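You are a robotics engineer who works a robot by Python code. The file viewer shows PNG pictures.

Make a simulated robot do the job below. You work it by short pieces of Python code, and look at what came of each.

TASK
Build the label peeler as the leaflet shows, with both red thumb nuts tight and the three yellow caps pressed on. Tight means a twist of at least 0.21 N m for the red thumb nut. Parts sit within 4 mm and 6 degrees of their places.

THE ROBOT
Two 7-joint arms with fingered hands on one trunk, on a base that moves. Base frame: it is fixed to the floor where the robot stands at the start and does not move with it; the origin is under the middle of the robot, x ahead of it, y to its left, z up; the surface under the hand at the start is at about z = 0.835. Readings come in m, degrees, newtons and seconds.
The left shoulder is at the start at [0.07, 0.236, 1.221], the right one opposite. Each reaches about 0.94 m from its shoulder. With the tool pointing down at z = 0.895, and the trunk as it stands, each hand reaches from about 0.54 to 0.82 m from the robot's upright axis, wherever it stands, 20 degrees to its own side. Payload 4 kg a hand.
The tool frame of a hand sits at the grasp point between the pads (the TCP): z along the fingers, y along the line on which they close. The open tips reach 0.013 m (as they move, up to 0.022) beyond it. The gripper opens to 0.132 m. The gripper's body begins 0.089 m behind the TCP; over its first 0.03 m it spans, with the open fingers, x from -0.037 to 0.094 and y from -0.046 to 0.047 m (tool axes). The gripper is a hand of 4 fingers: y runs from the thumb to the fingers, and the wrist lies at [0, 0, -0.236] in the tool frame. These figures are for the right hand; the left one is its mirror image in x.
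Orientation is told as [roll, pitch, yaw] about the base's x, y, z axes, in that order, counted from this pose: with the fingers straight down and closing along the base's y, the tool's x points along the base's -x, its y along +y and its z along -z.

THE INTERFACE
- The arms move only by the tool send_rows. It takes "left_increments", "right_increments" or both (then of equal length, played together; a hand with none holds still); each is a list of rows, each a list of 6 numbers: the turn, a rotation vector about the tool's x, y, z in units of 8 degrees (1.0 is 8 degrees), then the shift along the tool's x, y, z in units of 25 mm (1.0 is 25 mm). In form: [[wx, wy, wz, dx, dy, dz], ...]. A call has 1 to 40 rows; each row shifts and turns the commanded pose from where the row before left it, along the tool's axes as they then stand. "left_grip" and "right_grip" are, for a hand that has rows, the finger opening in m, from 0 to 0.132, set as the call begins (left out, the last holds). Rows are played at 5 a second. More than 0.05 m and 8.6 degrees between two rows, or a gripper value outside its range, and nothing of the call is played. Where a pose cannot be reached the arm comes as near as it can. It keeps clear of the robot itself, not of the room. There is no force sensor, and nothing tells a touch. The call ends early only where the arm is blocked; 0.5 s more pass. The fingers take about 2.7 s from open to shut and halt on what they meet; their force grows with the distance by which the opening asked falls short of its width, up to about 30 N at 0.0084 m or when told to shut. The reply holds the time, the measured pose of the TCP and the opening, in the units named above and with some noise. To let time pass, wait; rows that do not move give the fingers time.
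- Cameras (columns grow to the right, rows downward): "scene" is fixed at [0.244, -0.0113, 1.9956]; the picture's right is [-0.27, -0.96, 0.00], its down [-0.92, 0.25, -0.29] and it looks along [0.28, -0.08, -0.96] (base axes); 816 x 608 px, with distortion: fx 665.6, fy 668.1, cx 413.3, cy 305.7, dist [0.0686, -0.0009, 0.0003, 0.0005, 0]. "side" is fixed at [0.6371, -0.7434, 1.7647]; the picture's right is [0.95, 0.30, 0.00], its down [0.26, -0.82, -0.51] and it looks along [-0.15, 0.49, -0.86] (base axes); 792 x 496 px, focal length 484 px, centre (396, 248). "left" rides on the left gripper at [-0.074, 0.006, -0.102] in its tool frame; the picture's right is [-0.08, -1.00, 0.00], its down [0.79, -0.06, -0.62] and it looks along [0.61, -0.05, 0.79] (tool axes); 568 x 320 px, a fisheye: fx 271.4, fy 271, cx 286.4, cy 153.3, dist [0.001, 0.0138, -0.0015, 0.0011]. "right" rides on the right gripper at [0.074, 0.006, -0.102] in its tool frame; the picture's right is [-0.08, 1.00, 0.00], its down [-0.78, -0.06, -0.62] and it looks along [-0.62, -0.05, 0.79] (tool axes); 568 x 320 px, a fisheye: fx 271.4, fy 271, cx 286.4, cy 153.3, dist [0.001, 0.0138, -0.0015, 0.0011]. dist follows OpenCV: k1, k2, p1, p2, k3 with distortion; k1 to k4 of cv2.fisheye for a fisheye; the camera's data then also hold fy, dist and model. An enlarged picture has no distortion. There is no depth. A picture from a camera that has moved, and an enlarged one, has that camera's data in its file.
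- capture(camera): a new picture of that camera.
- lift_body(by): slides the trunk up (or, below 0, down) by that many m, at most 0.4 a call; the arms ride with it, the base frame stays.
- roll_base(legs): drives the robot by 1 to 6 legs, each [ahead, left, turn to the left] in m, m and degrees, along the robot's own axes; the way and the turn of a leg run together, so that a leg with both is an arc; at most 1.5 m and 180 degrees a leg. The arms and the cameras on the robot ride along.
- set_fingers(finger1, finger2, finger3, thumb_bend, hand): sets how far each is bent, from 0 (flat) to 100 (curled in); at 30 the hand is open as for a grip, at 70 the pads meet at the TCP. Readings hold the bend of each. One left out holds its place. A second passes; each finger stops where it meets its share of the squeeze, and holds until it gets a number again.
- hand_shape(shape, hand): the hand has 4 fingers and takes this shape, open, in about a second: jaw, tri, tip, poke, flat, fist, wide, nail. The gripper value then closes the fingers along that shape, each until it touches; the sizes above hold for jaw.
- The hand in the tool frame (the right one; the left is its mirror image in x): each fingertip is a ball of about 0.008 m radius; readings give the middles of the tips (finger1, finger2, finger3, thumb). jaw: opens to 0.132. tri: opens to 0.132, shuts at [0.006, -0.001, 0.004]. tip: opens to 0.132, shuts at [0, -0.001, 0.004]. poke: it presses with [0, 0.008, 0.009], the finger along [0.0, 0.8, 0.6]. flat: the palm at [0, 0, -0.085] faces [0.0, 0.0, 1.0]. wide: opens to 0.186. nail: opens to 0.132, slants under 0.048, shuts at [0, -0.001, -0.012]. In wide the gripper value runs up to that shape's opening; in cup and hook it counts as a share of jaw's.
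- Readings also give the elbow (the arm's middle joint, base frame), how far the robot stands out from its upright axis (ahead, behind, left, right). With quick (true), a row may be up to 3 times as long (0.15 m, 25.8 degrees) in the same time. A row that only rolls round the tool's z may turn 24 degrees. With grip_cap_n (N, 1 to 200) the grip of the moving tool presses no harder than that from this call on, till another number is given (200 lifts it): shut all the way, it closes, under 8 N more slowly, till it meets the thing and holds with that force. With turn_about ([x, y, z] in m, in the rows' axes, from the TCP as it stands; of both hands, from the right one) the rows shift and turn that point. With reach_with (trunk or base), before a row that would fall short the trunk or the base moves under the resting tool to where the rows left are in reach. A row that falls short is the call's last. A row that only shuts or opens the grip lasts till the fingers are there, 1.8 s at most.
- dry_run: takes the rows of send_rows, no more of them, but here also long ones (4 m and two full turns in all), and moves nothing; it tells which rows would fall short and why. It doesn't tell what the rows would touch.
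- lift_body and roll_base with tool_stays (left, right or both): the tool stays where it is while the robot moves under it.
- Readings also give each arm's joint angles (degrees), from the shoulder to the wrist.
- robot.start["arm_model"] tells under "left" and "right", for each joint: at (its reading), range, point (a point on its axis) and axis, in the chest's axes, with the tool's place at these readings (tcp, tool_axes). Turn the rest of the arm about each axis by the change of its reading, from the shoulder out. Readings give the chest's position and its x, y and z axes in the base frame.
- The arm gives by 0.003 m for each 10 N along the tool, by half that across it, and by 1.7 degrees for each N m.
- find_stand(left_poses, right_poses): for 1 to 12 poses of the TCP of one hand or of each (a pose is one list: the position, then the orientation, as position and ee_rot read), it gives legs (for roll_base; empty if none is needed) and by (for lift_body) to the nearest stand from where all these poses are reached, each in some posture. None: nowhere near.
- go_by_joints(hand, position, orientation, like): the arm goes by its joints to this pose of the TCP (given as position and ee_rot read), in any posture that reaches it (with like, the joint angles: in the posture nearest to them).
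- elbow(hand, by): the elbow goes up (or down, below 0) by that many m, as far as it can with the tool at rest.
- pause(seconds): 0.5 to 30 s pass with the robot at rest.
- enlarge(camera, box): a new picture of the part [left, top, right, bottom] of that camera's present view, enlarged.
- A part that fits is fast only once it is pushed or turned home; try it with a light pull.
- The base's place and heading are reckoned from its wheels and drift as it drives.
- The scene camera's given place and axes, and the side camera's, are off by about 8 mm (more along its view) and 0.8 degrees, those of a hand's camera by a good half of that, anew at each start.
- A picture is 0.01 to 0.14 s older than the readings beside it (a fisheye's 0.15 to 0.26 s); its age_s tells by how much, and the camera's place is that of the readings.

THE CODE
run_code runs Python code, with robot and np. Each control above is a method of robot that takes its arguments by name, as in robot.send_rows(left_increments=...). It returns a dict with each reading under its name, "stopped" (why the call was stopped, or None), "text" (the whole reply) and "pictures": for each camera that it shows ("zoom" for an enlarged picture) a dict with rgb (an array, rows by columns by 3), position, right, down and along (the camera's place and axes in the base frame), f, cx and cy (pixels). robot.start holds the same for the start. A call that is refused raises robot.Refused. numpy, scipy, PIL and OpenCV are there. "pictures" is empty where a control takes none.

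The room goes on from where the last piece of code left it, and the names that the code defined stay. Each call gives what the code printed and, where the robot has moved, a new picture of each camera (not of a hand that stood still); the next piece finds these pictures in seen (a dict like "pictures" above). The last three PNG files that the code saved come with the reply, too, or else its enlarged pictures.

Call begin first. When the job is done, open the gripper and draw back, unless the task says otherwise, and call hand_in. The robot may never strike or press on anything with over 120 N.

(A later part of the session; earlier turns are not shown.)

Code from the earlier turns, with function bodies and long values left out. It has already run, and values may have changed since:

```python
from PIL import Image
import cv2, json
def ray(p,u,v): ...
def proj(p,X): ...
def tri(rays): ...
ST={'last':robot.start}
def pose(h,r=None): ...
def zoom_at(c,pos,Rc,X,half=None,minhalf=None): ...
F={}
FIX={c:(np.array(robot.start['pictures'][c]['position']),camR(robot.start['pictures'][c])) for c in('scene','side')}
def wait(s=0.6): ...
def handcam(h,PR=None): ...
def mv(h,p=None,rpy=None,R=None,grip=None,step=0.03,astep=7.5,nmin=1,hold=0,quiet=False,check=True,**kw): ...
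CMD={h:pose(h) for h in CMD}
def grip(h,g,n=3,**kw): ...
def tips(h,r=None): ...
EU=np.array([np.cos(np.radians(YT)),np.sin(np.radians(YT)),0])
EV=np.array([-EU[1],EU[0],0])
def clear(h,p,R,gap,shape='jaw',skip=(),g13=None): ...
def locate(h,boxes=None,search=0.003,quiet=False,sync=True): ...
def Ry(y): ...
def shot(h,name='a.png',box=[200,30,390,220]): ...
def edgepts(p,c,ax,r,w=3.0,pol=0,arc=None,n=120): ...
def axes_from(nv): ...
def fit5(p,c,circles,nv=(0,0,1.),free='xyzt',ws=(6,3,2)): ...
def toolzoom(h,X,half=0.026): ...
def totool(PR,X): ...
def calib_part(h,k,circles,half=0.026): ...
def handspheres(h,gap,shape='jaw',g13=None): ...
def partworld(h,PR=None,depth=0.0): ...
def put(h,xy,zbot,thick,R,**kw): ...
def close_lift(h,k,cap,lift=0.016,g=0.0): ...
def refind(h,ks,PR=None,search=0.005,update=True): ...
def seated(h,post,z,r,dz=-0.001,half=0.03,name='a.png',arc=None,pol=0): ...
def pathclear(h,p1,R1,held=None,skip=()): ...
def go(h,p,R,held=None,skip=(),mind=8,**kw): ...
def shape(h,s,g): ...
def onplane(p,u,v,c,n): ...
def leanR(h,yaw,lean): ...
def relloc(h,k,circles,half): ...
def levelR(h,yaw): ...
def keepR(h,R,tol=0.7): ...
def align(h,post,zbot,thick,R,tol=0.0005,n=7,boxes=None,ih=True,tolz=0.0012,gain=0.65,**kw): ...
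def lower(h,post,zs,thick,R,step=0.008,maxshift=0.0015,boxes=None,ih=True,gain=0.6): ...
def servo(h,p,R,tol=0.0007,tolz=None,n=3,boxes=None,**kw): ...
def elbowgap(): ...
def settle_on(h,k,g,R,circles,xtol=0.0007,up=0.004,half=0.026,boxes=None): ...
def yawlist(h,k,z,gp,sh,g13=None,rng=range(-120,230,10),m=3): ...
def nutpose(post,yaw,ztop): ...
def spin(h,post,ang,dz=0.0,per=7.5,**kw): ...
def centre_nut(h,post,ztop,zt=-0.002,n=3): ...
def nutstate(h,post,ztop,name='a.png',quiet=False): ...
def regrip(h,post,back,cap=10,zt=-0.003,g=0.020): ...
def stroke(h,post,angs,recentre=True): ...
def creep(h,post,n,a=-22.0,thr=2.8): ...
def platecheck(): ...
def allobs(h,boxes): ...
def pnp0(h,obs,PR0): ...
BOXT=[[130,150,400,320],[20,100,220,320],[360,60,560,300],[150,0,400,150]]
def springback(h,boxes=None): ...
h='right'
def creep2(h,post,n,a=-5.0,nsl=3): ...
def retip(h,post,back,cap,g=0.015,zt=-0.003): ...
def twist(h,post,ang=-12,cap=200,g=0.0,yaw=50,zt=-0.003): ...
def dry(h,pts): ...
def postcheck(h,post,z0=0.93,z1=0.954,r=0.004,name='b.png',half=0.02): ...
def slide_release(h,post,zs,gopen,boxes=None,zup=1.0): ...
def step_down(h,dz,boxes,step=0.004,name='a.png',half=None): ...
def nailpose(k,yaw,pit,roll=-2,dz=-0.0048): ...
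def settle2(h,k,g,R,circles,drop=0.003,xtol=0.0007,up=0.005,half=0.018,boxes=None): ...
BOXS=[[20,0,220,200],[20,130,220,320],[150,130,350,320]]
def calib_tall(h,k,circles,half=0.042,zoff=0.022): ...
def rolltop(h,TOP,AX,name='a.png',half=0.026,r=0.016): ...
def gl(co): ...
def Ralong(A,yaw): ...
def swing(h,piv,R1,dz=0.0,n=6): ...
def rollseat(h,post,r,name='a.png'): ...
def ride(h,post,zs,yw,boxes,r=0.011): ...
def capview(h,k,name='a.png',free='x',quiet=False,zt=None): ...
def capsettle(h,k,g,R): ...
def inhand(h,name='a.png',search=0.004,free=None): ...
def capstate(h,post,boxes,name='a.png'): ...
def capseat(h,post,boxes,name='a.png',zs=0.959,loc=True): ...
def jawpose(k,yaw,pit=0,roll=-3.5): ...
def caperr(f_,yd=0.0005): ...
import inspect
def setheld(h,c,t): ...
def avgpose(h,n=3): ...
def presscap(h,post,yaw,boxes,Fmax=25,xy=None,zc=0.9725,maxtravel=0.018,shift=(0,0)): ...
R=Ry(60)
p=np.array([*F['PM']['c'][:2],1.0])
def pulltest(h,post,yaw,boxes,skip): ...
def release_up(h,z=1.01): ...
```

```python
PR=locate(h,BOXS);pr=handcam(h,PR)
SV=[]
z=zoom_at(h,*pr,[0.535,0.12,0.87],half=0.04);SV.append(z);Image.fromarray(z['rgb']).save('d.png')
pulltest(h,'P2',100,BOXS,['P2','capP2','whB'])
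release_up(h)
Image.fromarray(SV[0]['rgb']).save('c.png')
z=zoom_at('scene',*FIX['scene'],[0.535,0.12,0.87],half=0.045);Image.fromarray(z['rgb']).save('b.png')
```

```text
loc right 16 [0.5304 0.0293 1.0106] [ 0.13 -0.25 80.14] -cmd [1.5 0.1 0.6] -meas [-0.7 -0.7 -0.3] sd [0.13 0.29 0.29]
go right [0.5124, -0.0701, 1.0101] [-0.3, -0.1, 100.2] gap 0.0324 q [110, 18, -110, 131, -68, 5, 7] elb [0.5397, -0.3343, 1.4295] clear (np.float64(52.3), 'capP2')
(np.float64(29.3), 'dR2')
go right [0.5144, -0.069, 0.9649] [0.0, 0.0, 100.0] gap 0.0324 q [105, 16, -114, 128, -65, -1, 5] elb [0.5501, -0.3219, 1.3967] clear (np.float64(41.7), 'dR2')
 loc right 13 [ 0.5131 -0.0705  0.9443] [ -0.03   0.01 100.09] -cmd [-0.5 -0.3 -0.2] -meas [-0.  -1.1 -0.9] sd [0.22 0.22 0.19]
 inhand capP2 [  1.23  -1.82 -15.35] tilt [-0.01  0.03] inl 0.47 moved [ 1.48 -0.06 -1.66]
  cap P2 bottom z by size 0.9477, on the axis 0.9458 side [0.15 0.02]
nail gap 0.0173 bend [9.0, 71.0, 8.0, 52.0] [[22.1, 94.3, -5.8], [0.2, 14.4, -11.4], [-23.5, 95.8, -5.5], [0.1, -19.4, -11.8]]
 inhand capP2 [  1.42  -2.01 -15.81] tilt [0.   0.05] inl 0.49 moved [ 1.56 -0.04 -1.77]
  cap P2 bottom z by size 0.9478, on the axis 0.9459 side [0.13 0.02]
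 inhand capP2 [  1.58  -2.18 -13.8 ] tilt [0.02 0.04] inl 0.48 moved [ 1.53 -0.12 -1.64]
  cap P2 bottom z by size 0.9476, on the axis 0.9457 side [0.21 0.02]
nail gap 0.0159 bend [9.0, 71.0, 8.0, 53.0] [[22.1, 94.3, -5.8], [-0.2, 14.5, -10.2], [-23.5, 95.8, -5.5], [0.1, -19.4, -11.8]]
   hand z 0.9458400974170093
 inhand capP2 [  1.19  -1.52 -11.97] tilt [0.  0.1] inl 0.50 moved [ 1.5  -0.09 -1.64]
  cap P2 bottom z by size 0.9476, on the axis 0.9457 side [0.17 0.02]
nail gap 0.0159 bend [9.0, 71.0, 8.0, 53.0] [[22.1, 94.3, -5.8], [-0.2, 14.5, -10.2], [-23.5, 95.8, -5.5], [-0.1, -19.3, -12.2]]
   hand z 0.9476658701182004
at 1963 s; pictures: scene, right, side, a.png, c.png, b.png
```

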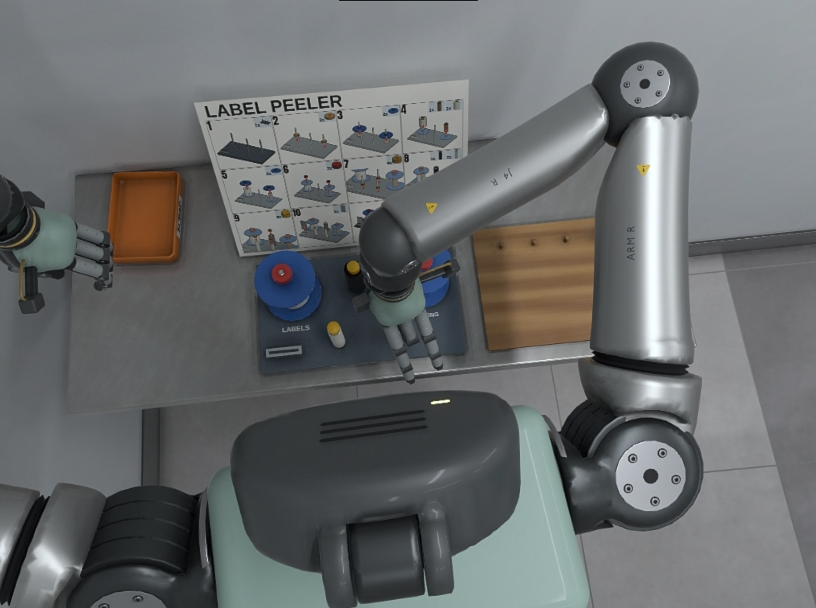

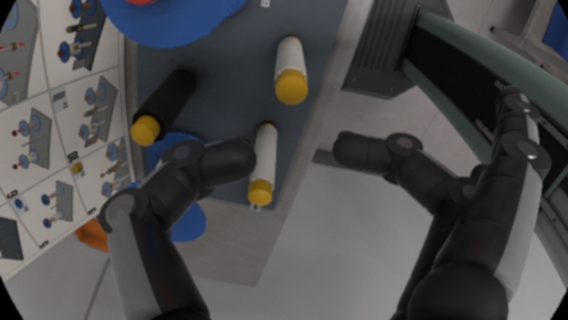

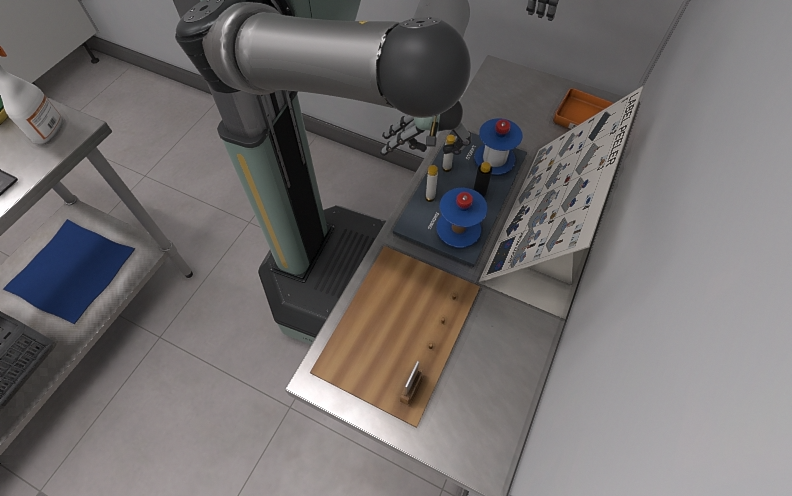

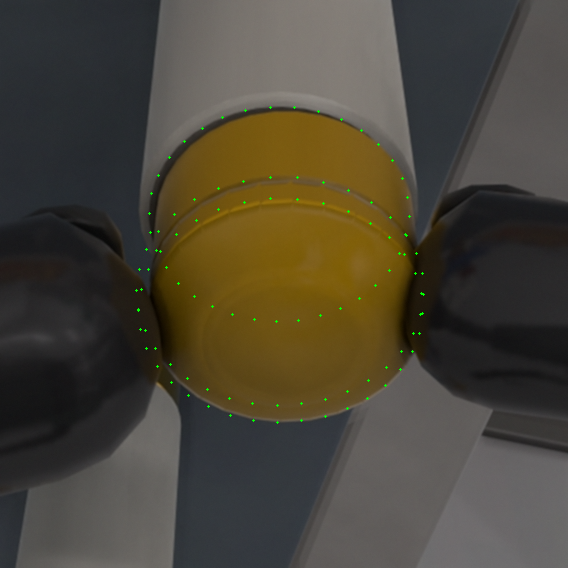

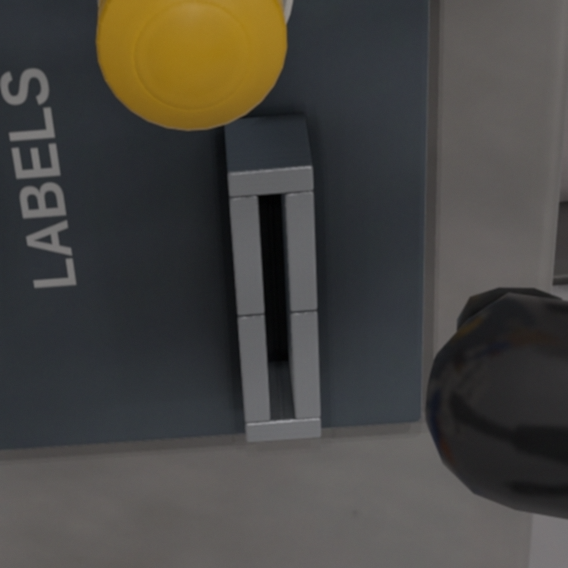

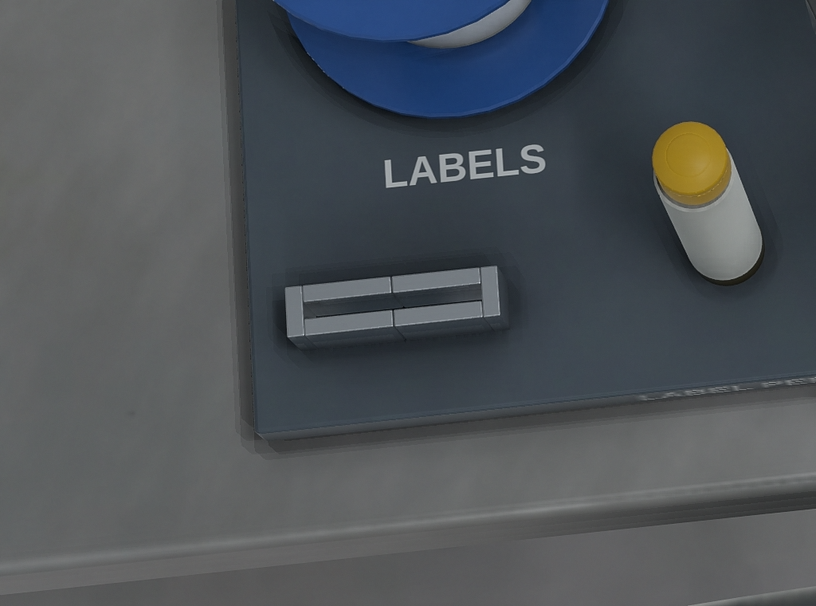

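```python
go(h,[0.54,-0.28,1.04],Ry(80),step=0.02)
a=robot.enlarge(camera='scene',box=[292,203,352,248])['pictures']['zoom']['rgb']
b=robot.enlarge(camera='scene',box=[348,196,412,244])['pictures']['zoom']['rgb']
c=robot.enlarge(camera='scene',box=[404,188,468,236])['pictures']['zoom']['rgb']
Image.fromarray(a).save('a.png');Image.fromarray(np.hstack([b,c])).save('b.png')
z=zoom_at('side',*FIX['side'],[0.595,-0.509,0.89],half=0.06);Image.fromarray(z['rgb']).save('c.png')
```

```text
go right [0.5391, -0.2763, 1.0433] [0.5, 0.2, 79.7] gap 0.032 q [120, 55, -119, 134, -76, 10, -8] elb [0.3986, -0.5186, 1.4222] clear (np.float64(52.3), 'capP2')
at 1967 s; pictures: scene, right, side, a.png, b.png, c.png
```

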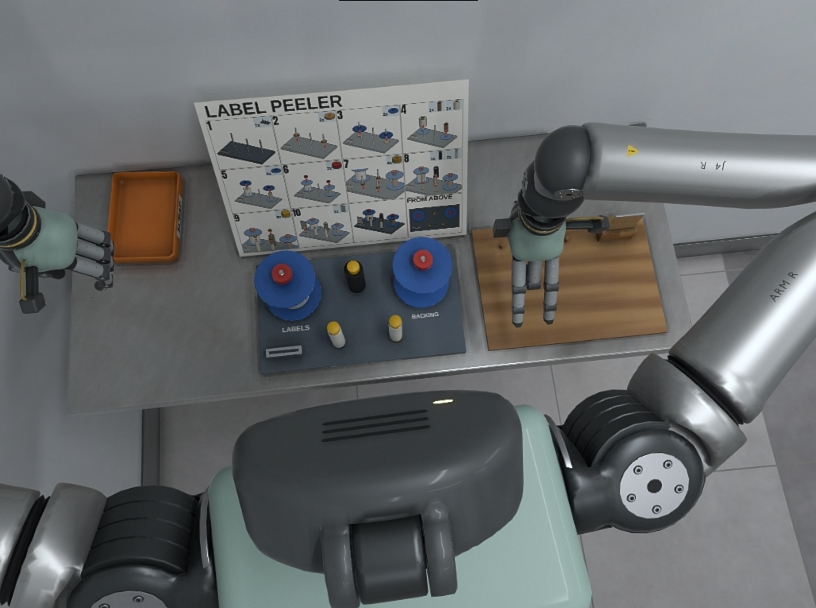

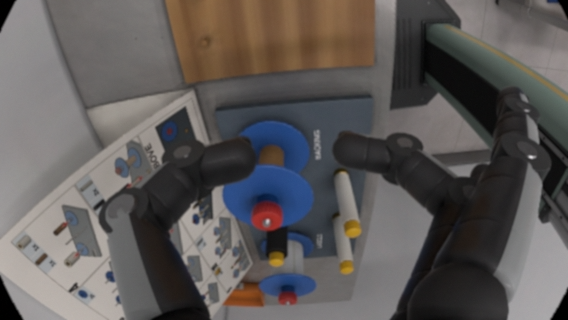

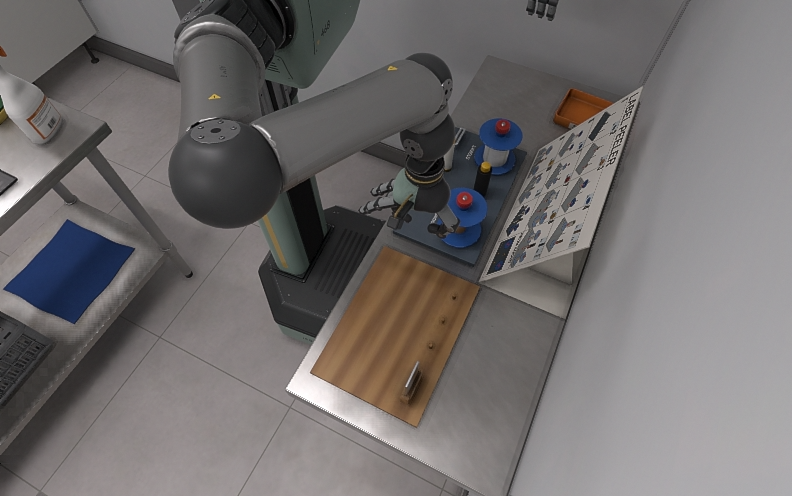

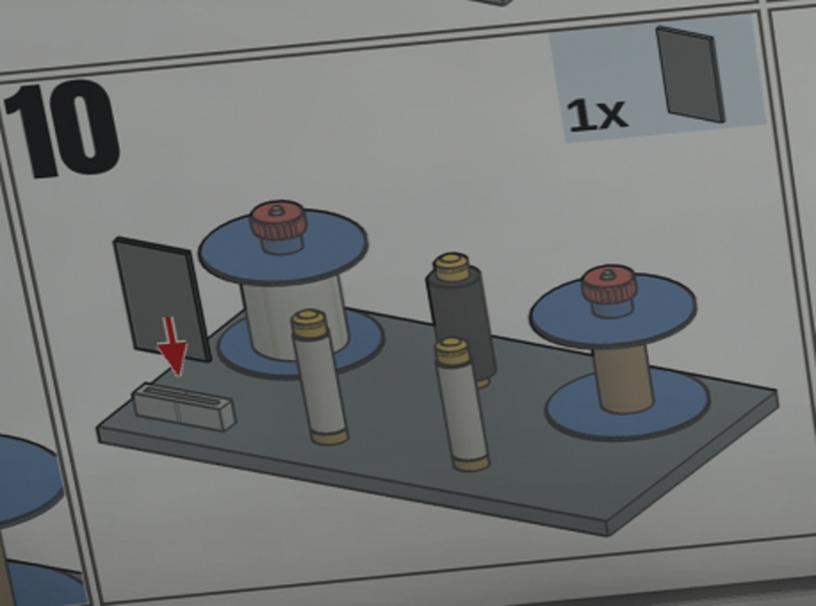

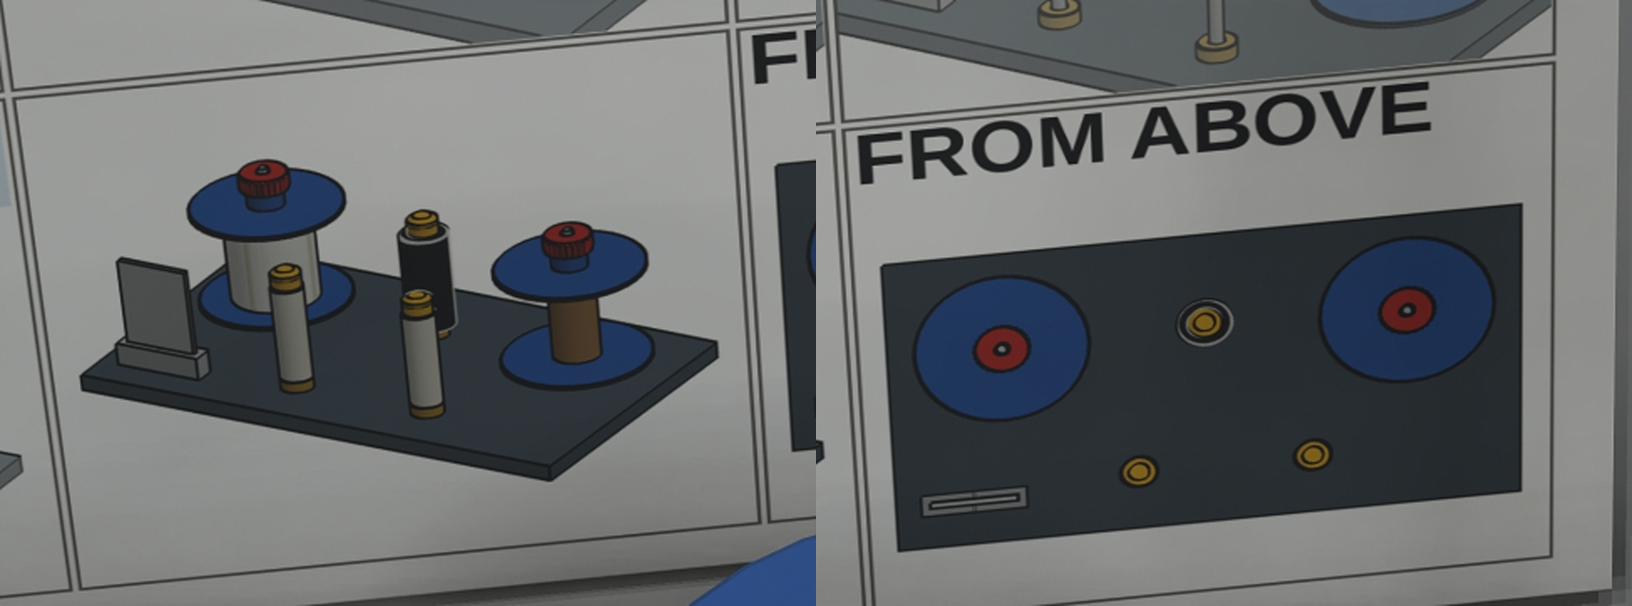

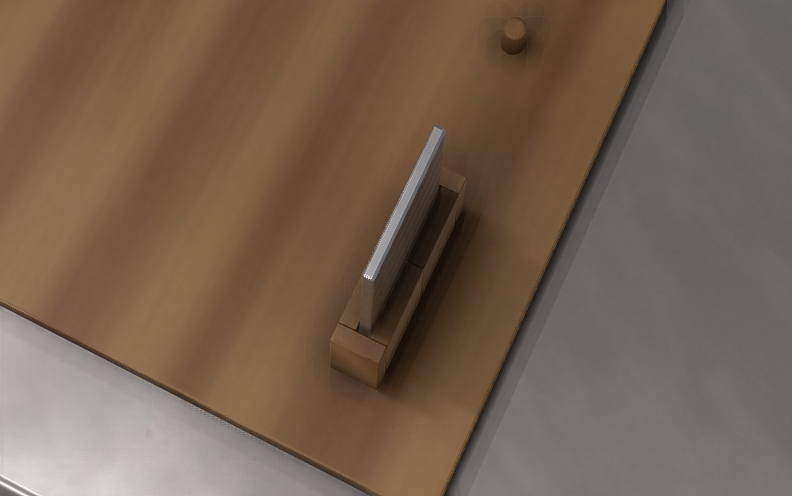

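```python
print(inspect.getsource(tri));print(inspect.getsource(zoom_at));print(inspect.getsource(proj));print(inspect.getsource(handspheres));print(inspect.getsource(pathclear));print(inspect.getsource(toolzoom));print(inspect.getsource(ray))
zs_=zoom_at('scene',*FIX['scene'],[0.535,0.12,0.87],half=0.045)
A_=[(229,173),(312,166),(246,441),(321,436),(258,195),(284,194),(270,420),(294,419)]
B_=[(498,266),(500,315),(286,287),(288,337),(482,285),(483,302),(304,302),(305,319)]
for a,b in zip(A_,B_):
    try: print(tri([(SV[0],a),(zs_,b)]))
    except Exception as e: print(e);break
print(EU,EV)
```

```text
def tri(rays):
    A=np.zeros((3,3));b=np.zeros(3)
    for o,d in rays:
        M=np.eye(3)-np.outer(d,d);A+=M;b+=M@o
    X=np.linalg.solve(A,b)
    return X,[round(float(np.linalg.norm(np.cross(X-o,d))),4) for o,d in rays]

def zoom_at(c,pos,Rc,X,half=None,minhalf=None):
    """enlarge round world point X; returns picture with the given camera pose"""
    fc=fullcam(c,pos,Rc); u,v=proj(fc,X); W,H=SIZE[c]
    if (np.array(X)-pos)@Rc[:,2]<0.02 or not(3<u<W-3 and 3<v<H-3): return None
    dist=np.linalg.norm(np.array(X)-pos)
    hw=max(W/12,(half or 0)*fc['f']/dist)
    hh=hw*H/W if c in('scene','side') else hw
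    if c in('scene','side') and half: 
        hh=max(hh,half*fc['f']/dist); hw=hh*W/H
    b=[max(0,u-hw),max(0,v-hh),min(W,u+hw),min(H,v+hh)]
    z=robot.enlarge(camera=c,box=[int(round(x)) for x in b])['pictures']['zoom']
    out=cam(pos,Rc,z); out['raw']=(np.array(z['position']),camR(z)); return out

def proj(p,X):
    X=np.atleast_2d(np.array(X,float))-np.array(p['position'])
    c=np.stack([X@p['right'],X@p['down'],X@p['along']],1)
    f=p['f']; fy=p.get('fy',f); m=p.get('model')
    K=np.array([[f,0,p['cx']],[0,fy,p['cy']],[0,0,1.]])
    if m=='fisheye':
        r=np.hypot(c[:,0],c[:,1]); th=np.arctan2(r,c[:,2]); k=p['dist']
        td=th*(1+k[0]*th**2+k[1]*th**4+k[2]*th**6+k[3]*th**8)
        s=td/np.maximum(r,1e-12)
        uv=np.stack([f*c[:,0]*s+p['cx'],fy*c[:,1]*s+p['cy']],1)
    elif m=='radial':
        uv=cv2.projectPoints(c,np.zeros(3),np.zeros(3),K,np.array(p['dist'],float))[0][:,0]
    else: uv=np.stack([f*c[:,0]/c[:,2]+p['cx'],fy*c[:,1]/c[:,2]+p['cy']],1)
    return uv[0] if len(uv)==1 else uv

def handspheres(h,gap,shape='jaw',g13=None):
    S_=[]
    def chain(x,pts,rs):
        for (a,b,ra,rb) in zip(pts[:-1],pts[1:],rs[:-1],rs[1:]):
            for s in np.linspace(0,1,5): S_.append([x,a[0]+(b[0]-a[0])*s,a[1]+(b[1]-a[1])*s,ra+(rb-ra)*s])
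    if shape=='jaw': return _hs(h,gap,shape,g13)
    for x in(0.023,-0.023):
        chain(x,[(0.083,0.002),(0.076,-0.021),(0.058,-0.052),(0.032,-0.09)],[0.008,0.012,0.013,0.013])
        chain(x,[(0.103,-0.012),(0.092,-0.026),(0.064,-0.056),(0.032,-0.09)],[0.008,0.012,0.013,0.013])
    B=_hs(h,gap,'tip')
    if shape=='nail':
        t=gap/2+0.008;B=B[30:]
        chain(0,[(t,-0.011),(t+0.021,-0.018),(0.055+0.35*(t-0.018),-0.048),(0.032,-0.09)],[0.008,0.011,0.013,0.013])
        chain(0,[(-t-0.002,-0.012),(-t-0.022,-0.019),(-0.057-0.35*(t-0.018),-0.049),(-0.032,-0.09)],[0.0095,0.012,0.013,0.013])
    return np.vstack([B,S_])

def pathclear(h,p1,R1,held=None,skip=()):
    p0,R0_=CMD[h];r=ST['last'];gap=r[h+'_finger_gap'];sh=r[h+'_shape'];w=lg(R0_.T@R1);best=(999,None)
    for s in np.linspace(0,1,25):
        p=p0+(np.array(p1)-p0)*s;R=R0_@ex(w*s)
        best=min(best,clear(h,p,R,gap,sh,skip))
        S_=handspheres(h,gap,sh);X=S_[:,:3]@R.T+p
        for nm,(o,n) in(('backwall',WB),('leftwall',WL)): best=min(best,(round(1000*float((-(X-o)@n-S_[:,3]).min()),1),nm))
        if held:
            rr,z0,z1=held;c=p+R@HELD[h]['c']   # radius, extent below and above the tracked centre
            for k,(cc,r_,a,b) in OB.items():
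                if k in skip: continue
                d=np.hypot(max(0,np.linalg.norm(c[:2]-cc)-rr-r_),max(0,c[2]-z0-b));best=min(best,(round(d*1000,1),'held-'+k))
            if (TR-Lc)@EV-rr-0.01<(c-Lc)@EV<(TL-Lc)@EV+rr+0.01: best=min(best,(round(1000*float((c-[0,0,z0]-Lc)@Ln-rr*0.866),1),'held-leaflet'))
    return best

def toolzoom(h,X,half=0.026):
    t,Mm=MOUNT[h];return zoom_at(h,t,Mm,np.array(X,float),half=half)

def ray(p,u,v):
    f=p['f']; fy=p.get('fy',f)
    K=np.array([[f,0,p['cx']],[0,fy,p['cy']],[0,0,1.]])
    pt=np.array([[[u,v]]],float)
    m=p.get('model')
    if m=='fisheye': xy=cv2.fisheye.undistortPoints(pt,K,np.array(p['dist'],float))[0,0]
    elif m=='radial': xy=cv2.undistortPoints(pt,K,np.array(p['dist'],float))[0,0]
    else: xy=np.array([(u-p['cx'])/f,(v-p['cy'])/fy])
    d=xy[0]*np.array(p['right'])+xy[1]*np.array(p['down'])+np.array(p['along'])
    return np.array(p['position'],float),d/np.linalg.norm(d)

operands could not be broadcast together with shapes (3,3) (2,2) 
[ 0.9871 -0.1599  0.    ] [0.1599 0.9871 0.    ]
at 1967 s; pictures: 5313_zoom.png
```

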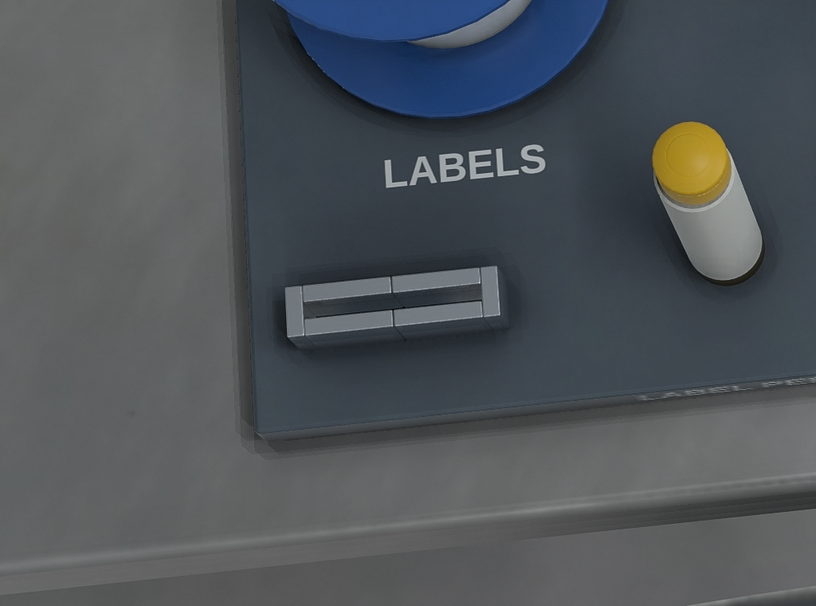

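```python
SC_=[]
for a,b in zip(A_,B_):
    X,e=tri([ray(SV[0],*a),ray(zs_,*b)]);SC_.append(X);print(X.round(4),e,'uv',round(X@EU*1000,1),round(X@EV*1000,1))
SC_=np.array(SC_);print(SC_.mean(0))
for yw_ in(80.8,):
  for z_ in(0.99,0.95,0.93,0.92,0.91):
    p=np.array([*SC_.mean(0)[:2],z_]);print(z_,clear(h,p,Ry(yw_),0.004,'jaw'),clear(h,p,Ry(yw_),0.025,'jaw'))
print(dry(h,[(np.array([0.535,0.12,1.05]),Ry(80.8)),(np.array([0.535,0.12,0.91]),Ry(80.8))]))
```

```text
[0.5376 0.0925 0.8727] [0.0001, 0.0001] uv 515.9 177.3
[0.5236 0.0951 0.8721] [0.0, 0.0] uv 501.6 177.6
[0.5477 0.1523 0.8721] [0.0, 0.0] uv 516.3 237.9
[0.5332 0.1547 0.8721] [0.0001, 0.0001] uv 501.6 237.9
[0.5336 0.0982 0.8723] [0.0002, 0.0002] uv 511.0 182.3
[0.529  0.0992 0.8721] [0.0004, 0.0004] uv 506.3 182.5
[0.542  0.1482 0.8722] [0.0, 0.0] uv 511.3 233.0
[0.5372 0.149  0.8722] [0.0002, 0.0002] uv 506.5 233.0
[0.5355 0.1237 0.8722]
0.99 (np.float64(51.4), 'dL2') (np.float64(44.2), 'dL2')
0.95 (np.float64(23.9), 'dL2') (np.float64(18.9), 'dL2')
0.93 (np.float64(14.7), 'dL2') (np.float64(9.8), 'dL2')
0.92 (np.float64(10.6), 'dL2') (np.float64(6.6), 'dL2')
0.91 (np.float64(6.4), 'dL2') (np.float64(3.5), 'dL2')
every row is in reach
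at 1967 s; pictures: scene, side
```

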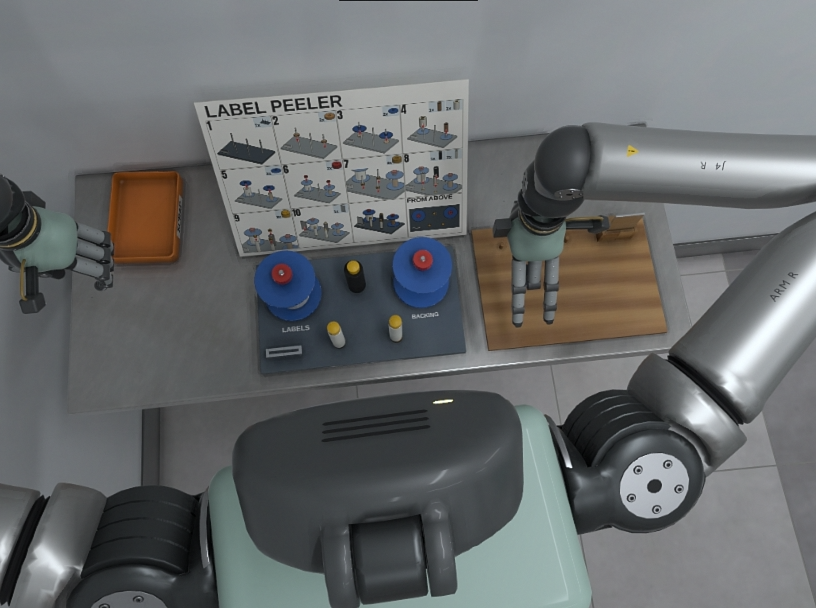

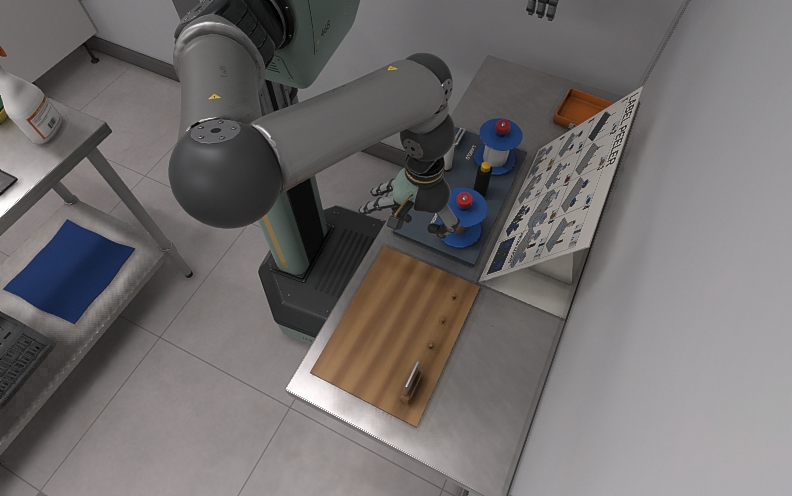

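```python
SLOT=np.array([0.5355,0.1237,0.8721])
shape(h,'jaw',0.04);tips(h)
PC=np.array([0.59535,-0.50885,0.937]);R=Ry(80.8)
print(dry(h,[(PC+[0,0,0.08],R),(PC+[0,0,-0.03],R)]))
go(h,PC+[0,0,0.08],R,step=0.02)
go(h,PC+[0,0,0.04],R,step=0.02)
PR=pose(h);z=toolzoom(h,totool(PR,PC-[0,0,0.025]),0.05);Image.fromarray(z['rgb']).save('a.png')
```

```text
jaw gap 0.0411 bend [58.0, 58.0, 58.0, 57.0] [[23.0, 27.5, 4.6], [0.1, 28.2, 5.1], [-23.6, 27.7, 5.0], [-0.1, -30.0, 2.6]]
every row is in reach
go right [0.5952, -0.5127, 1.0164] [-0.3, 0.0, 80.7] gap 0.0411 q [121, 73, -128, 100, -80, 7, -60] elb [0.3181, -0.5681, 1.3729] clear (np.float64(71.3), 'peel1')
go right [0.5959, -0.5066, 0.9758] [-0.1, 0.0, 80.7] gap 0.0411 q [116, 72, -129, 100, -74, 5, -59] elb [0.3266, -0.5664, 1.3629] clear (np.float64(35.4), 'peel10')
at 1977 s; pictures: scene, right, side, a.png
```

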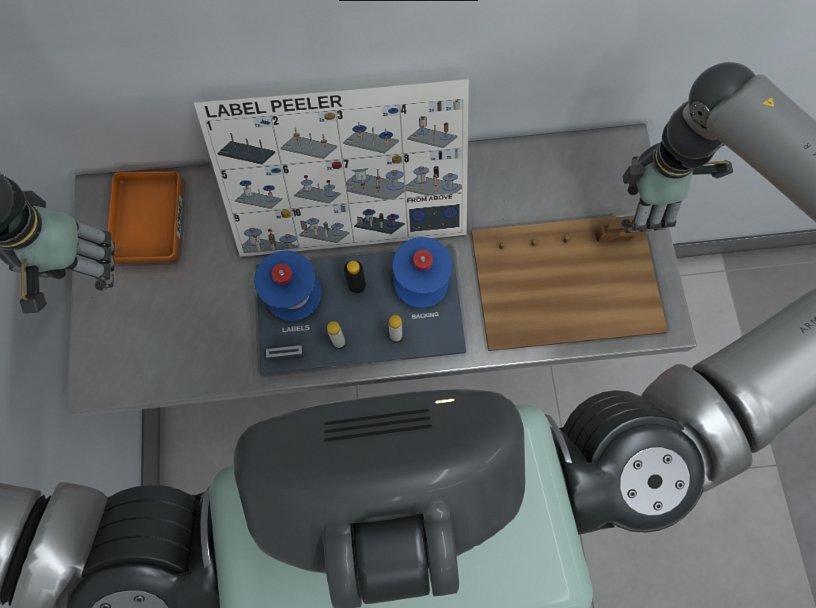

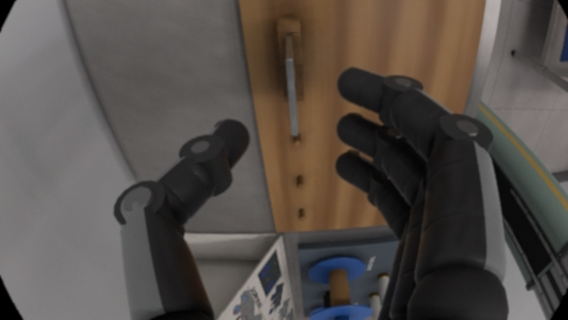

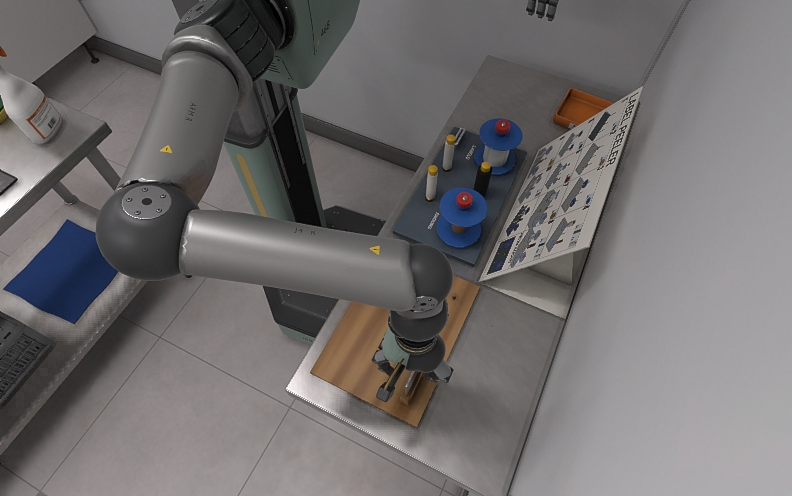

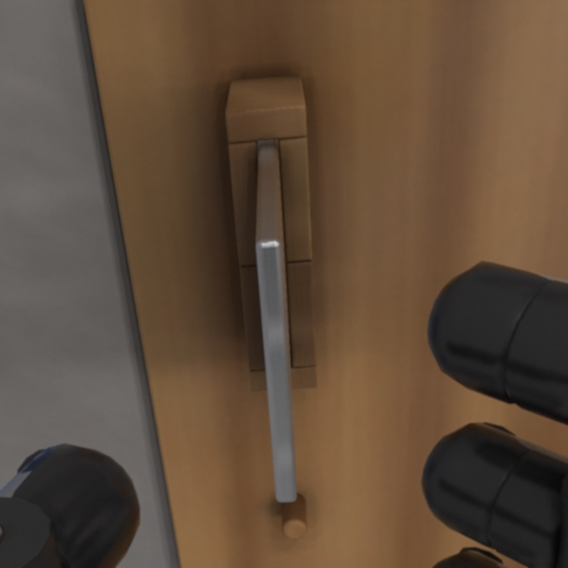

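```python
PW,PTk,PH=0.050,0.004,0.080
def boxpts(c,Rb,L=PW,T=PTk,H=PH):
    return {(i,j,k_):c+Rb@np.array([i*L/2,j*T/2,k_*H]) for i in(-1,1) for j in(-1,1) for k_ in(0,1)}
def drawpts(z,segs,v=None,col=(0,255,0),n=12):
    v=z['rgb'].copy() if v is None else v
    for a,b in segs:
        for u in proj(z,a+np.linspace(0,1,n)[:,None]*(b-a)): cv2.circle(v,(int(round(u[0])),int(round(u[1]))),1,col,-1)
    return v
def platesegs(c,Rb,H=PH):
    B=boxpts(c,Rb,H=H)
    return [(B[1,-1,0],B[-1,-1,0]),(B[1,1,0],B[-1,1,0]),(B[1,-1,0],B[1,-1,1]),(B[1,1,0],B[1,1,1])]
Rp=PR[1].T@Ry(80.8);cp=totool(PR,PC)
z=toolzoom(h,cp+Rp@[0.005,0,0.01],0.035)
Image.fromarray(drawpts(z,platesegs(cp,Rp,0.06),n=6)).resize((1136,1136),Image.BICUBIC).save('a.png');print(cp*1000,z['f'],z['position'])
```

```text
[ 2.3093  0.2469 38.7996] 1176.0 [ 0.0707  0.0022 -0.1008]
at 1977 s; pictures: a.png
```

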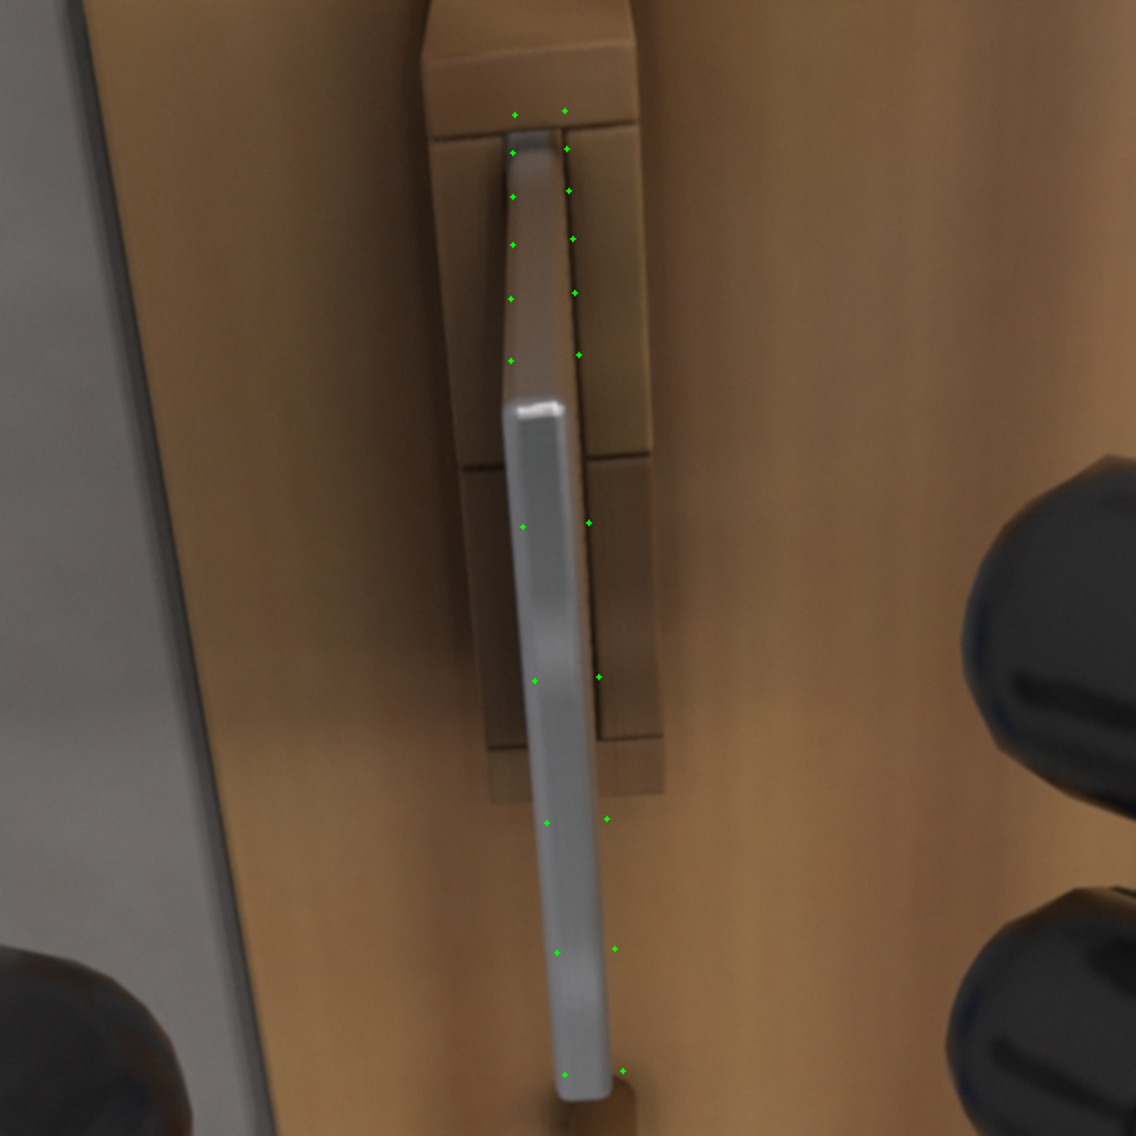

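```python
def rayplane(z,uv,X0,n):
    o,d=ray(z,*uv);return o+d*((X0-o)@n)/(d@n)
nz=PR[1].T@[0,0,1.]
a=rayplane(z,(268.3,201.5),cp,nz);b=rayplane(z,(291.8,549.5),cp,nz);print(a*1000,b*1000,np.linalg.norm(a-b)*1000,np.degrees(np.arctan2((a-b)[1],(a-b)[0])))
PCw=PR[0]+PR[1]@((a+b)/2);dw=PR[1]@(b-a);print(PCw,np.degrees(np.arctan2(dw[1],dw[0])))
R=Ry(80.8)
mv(h,PCw+[0,0,0.005],R=R,step=0.012,quiet=True);wait()
mv(h,PCw+[0,0,-0.016],R=R,step=0.008,quiet=True);wait();PR=pose(h)
Rp=PR[1].T@Ry(80.8);cp=totool(PR,PCw)
z=toolzoom(h,cp+Rp@[0.005,0,0.012],0.04)
Image.fromarray(drawpts(z,platesegs(cp,Rp,0.06),n=6)).resize((1136,1136),Image.BICUBIC).save('a.png');print(cp*1000,z['f'],z['position'],PR[0])
```

```text
[24.6593 -0.3777 38.8007] [-24.9822  -0.5148  38.801 ] 49.64174512129746 0.15832948820575296
[ 0.5964 -0.5065  0.937 ] 80.54167027064558
[ -0.4567  -0.4937 -15.6992] 754.4 [ 0.0707  0.0022 -0.1008] [ 0.5959 -0.5069  0.9213]
at 1980 s; pictures: scene, right, side, a.png
```

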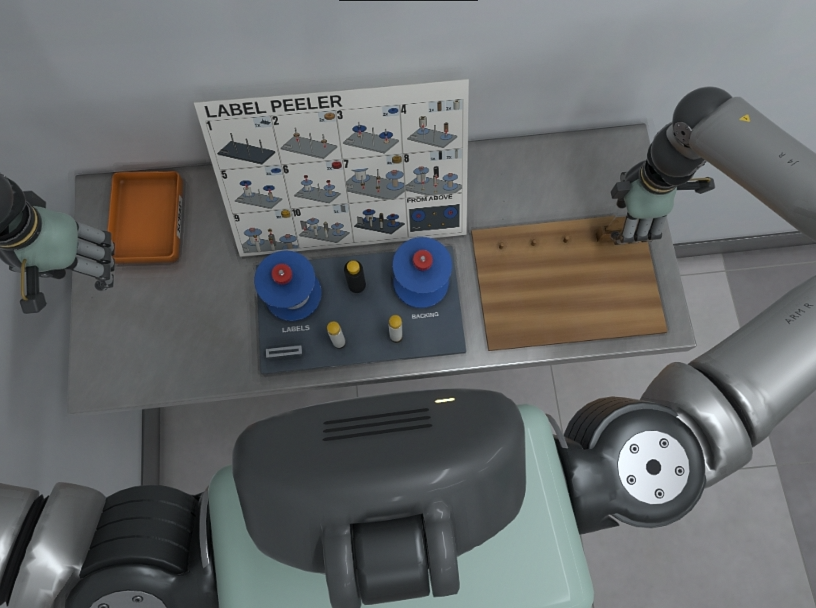

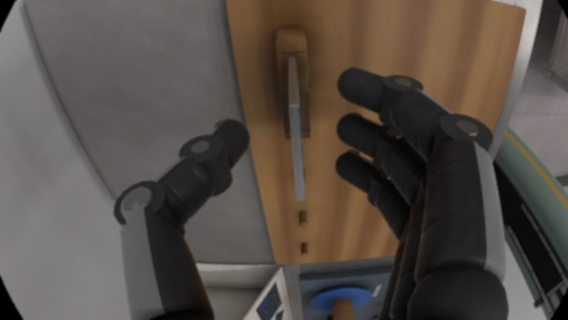

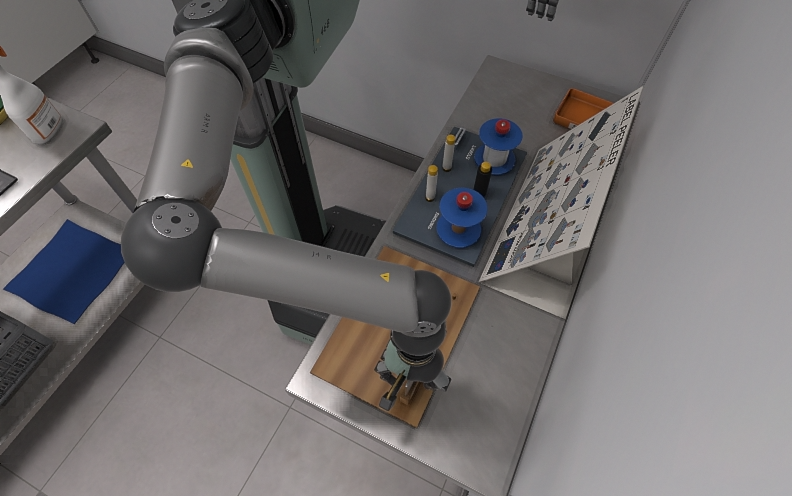

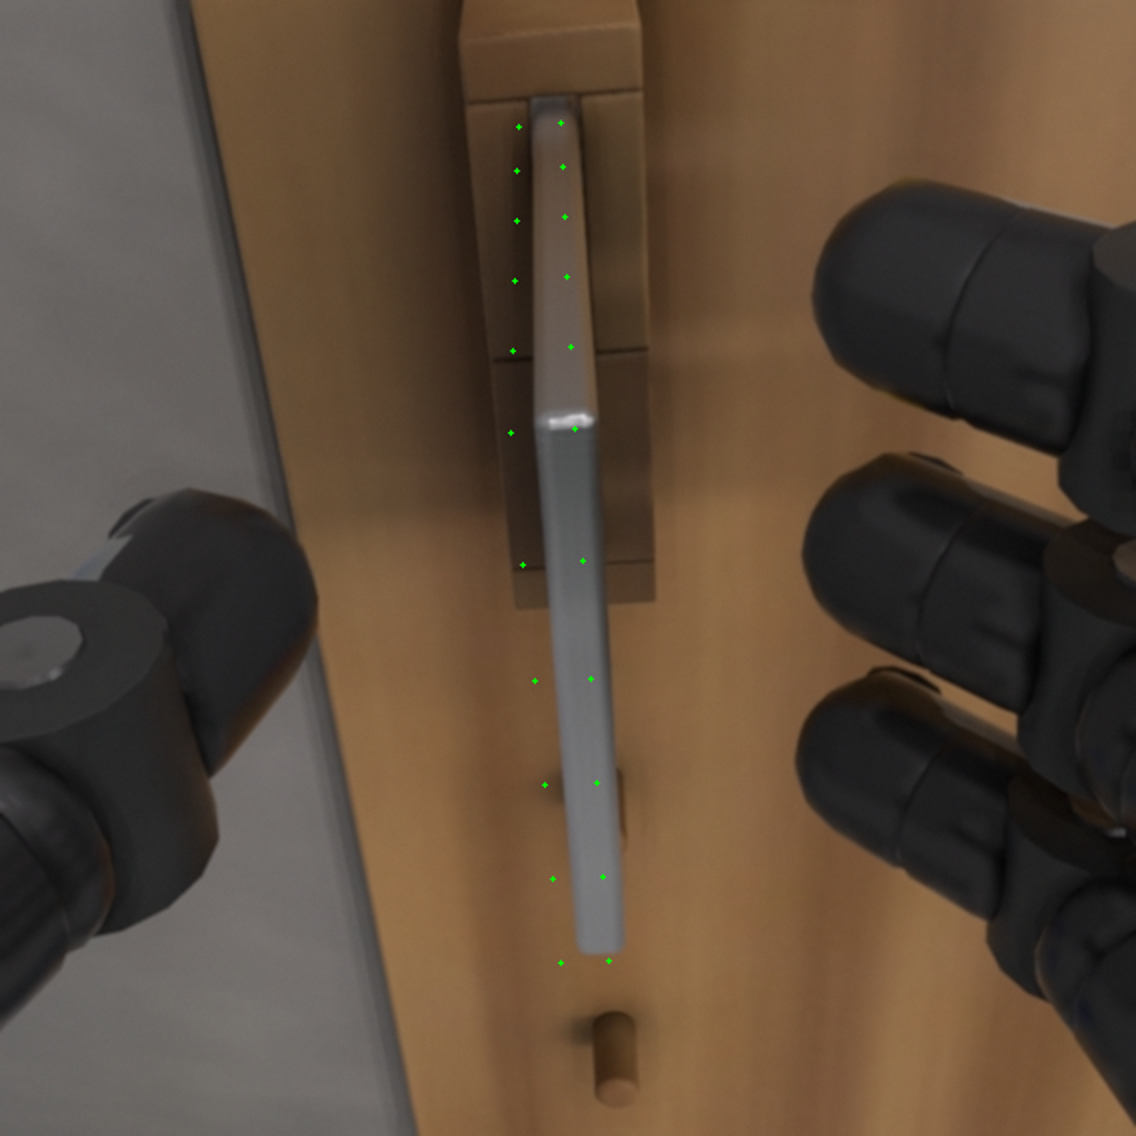

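```python
mv(h,CMD[h][0]+CMD[h][1]@[0.0003,0.001,0],quiet=True);wait()
grip(h,0.012,1,grip_cap_n=8);wait(1);tips(h)
cp=np.array([0,0,-0.0157]);Rp=np.eye(3)
def pview(name='a.png',H=0.06,half=0.04,cen=(0.005,0,0.012)):
    z=toolzoom(h,cp+Rp@np.array(cen),half)
    Image.fromarray(drawpts(z,platesegs(cp,Rp,H),n=6)).resize((1136,1136),Image.BICUBIC).save(name);return z
z=pview()
```

```text
jaw gap 0.0118 bend [66.0, 66.0, 66.0, 66.0] [[22.9, 13.2, 6.2], [0.1, 13.8, 4.3], [-22.6, 14.0, 4.9], [-0.2, -15.7, 3.5]]
at 1984 s; pictures: scene, right, side, a.png
```

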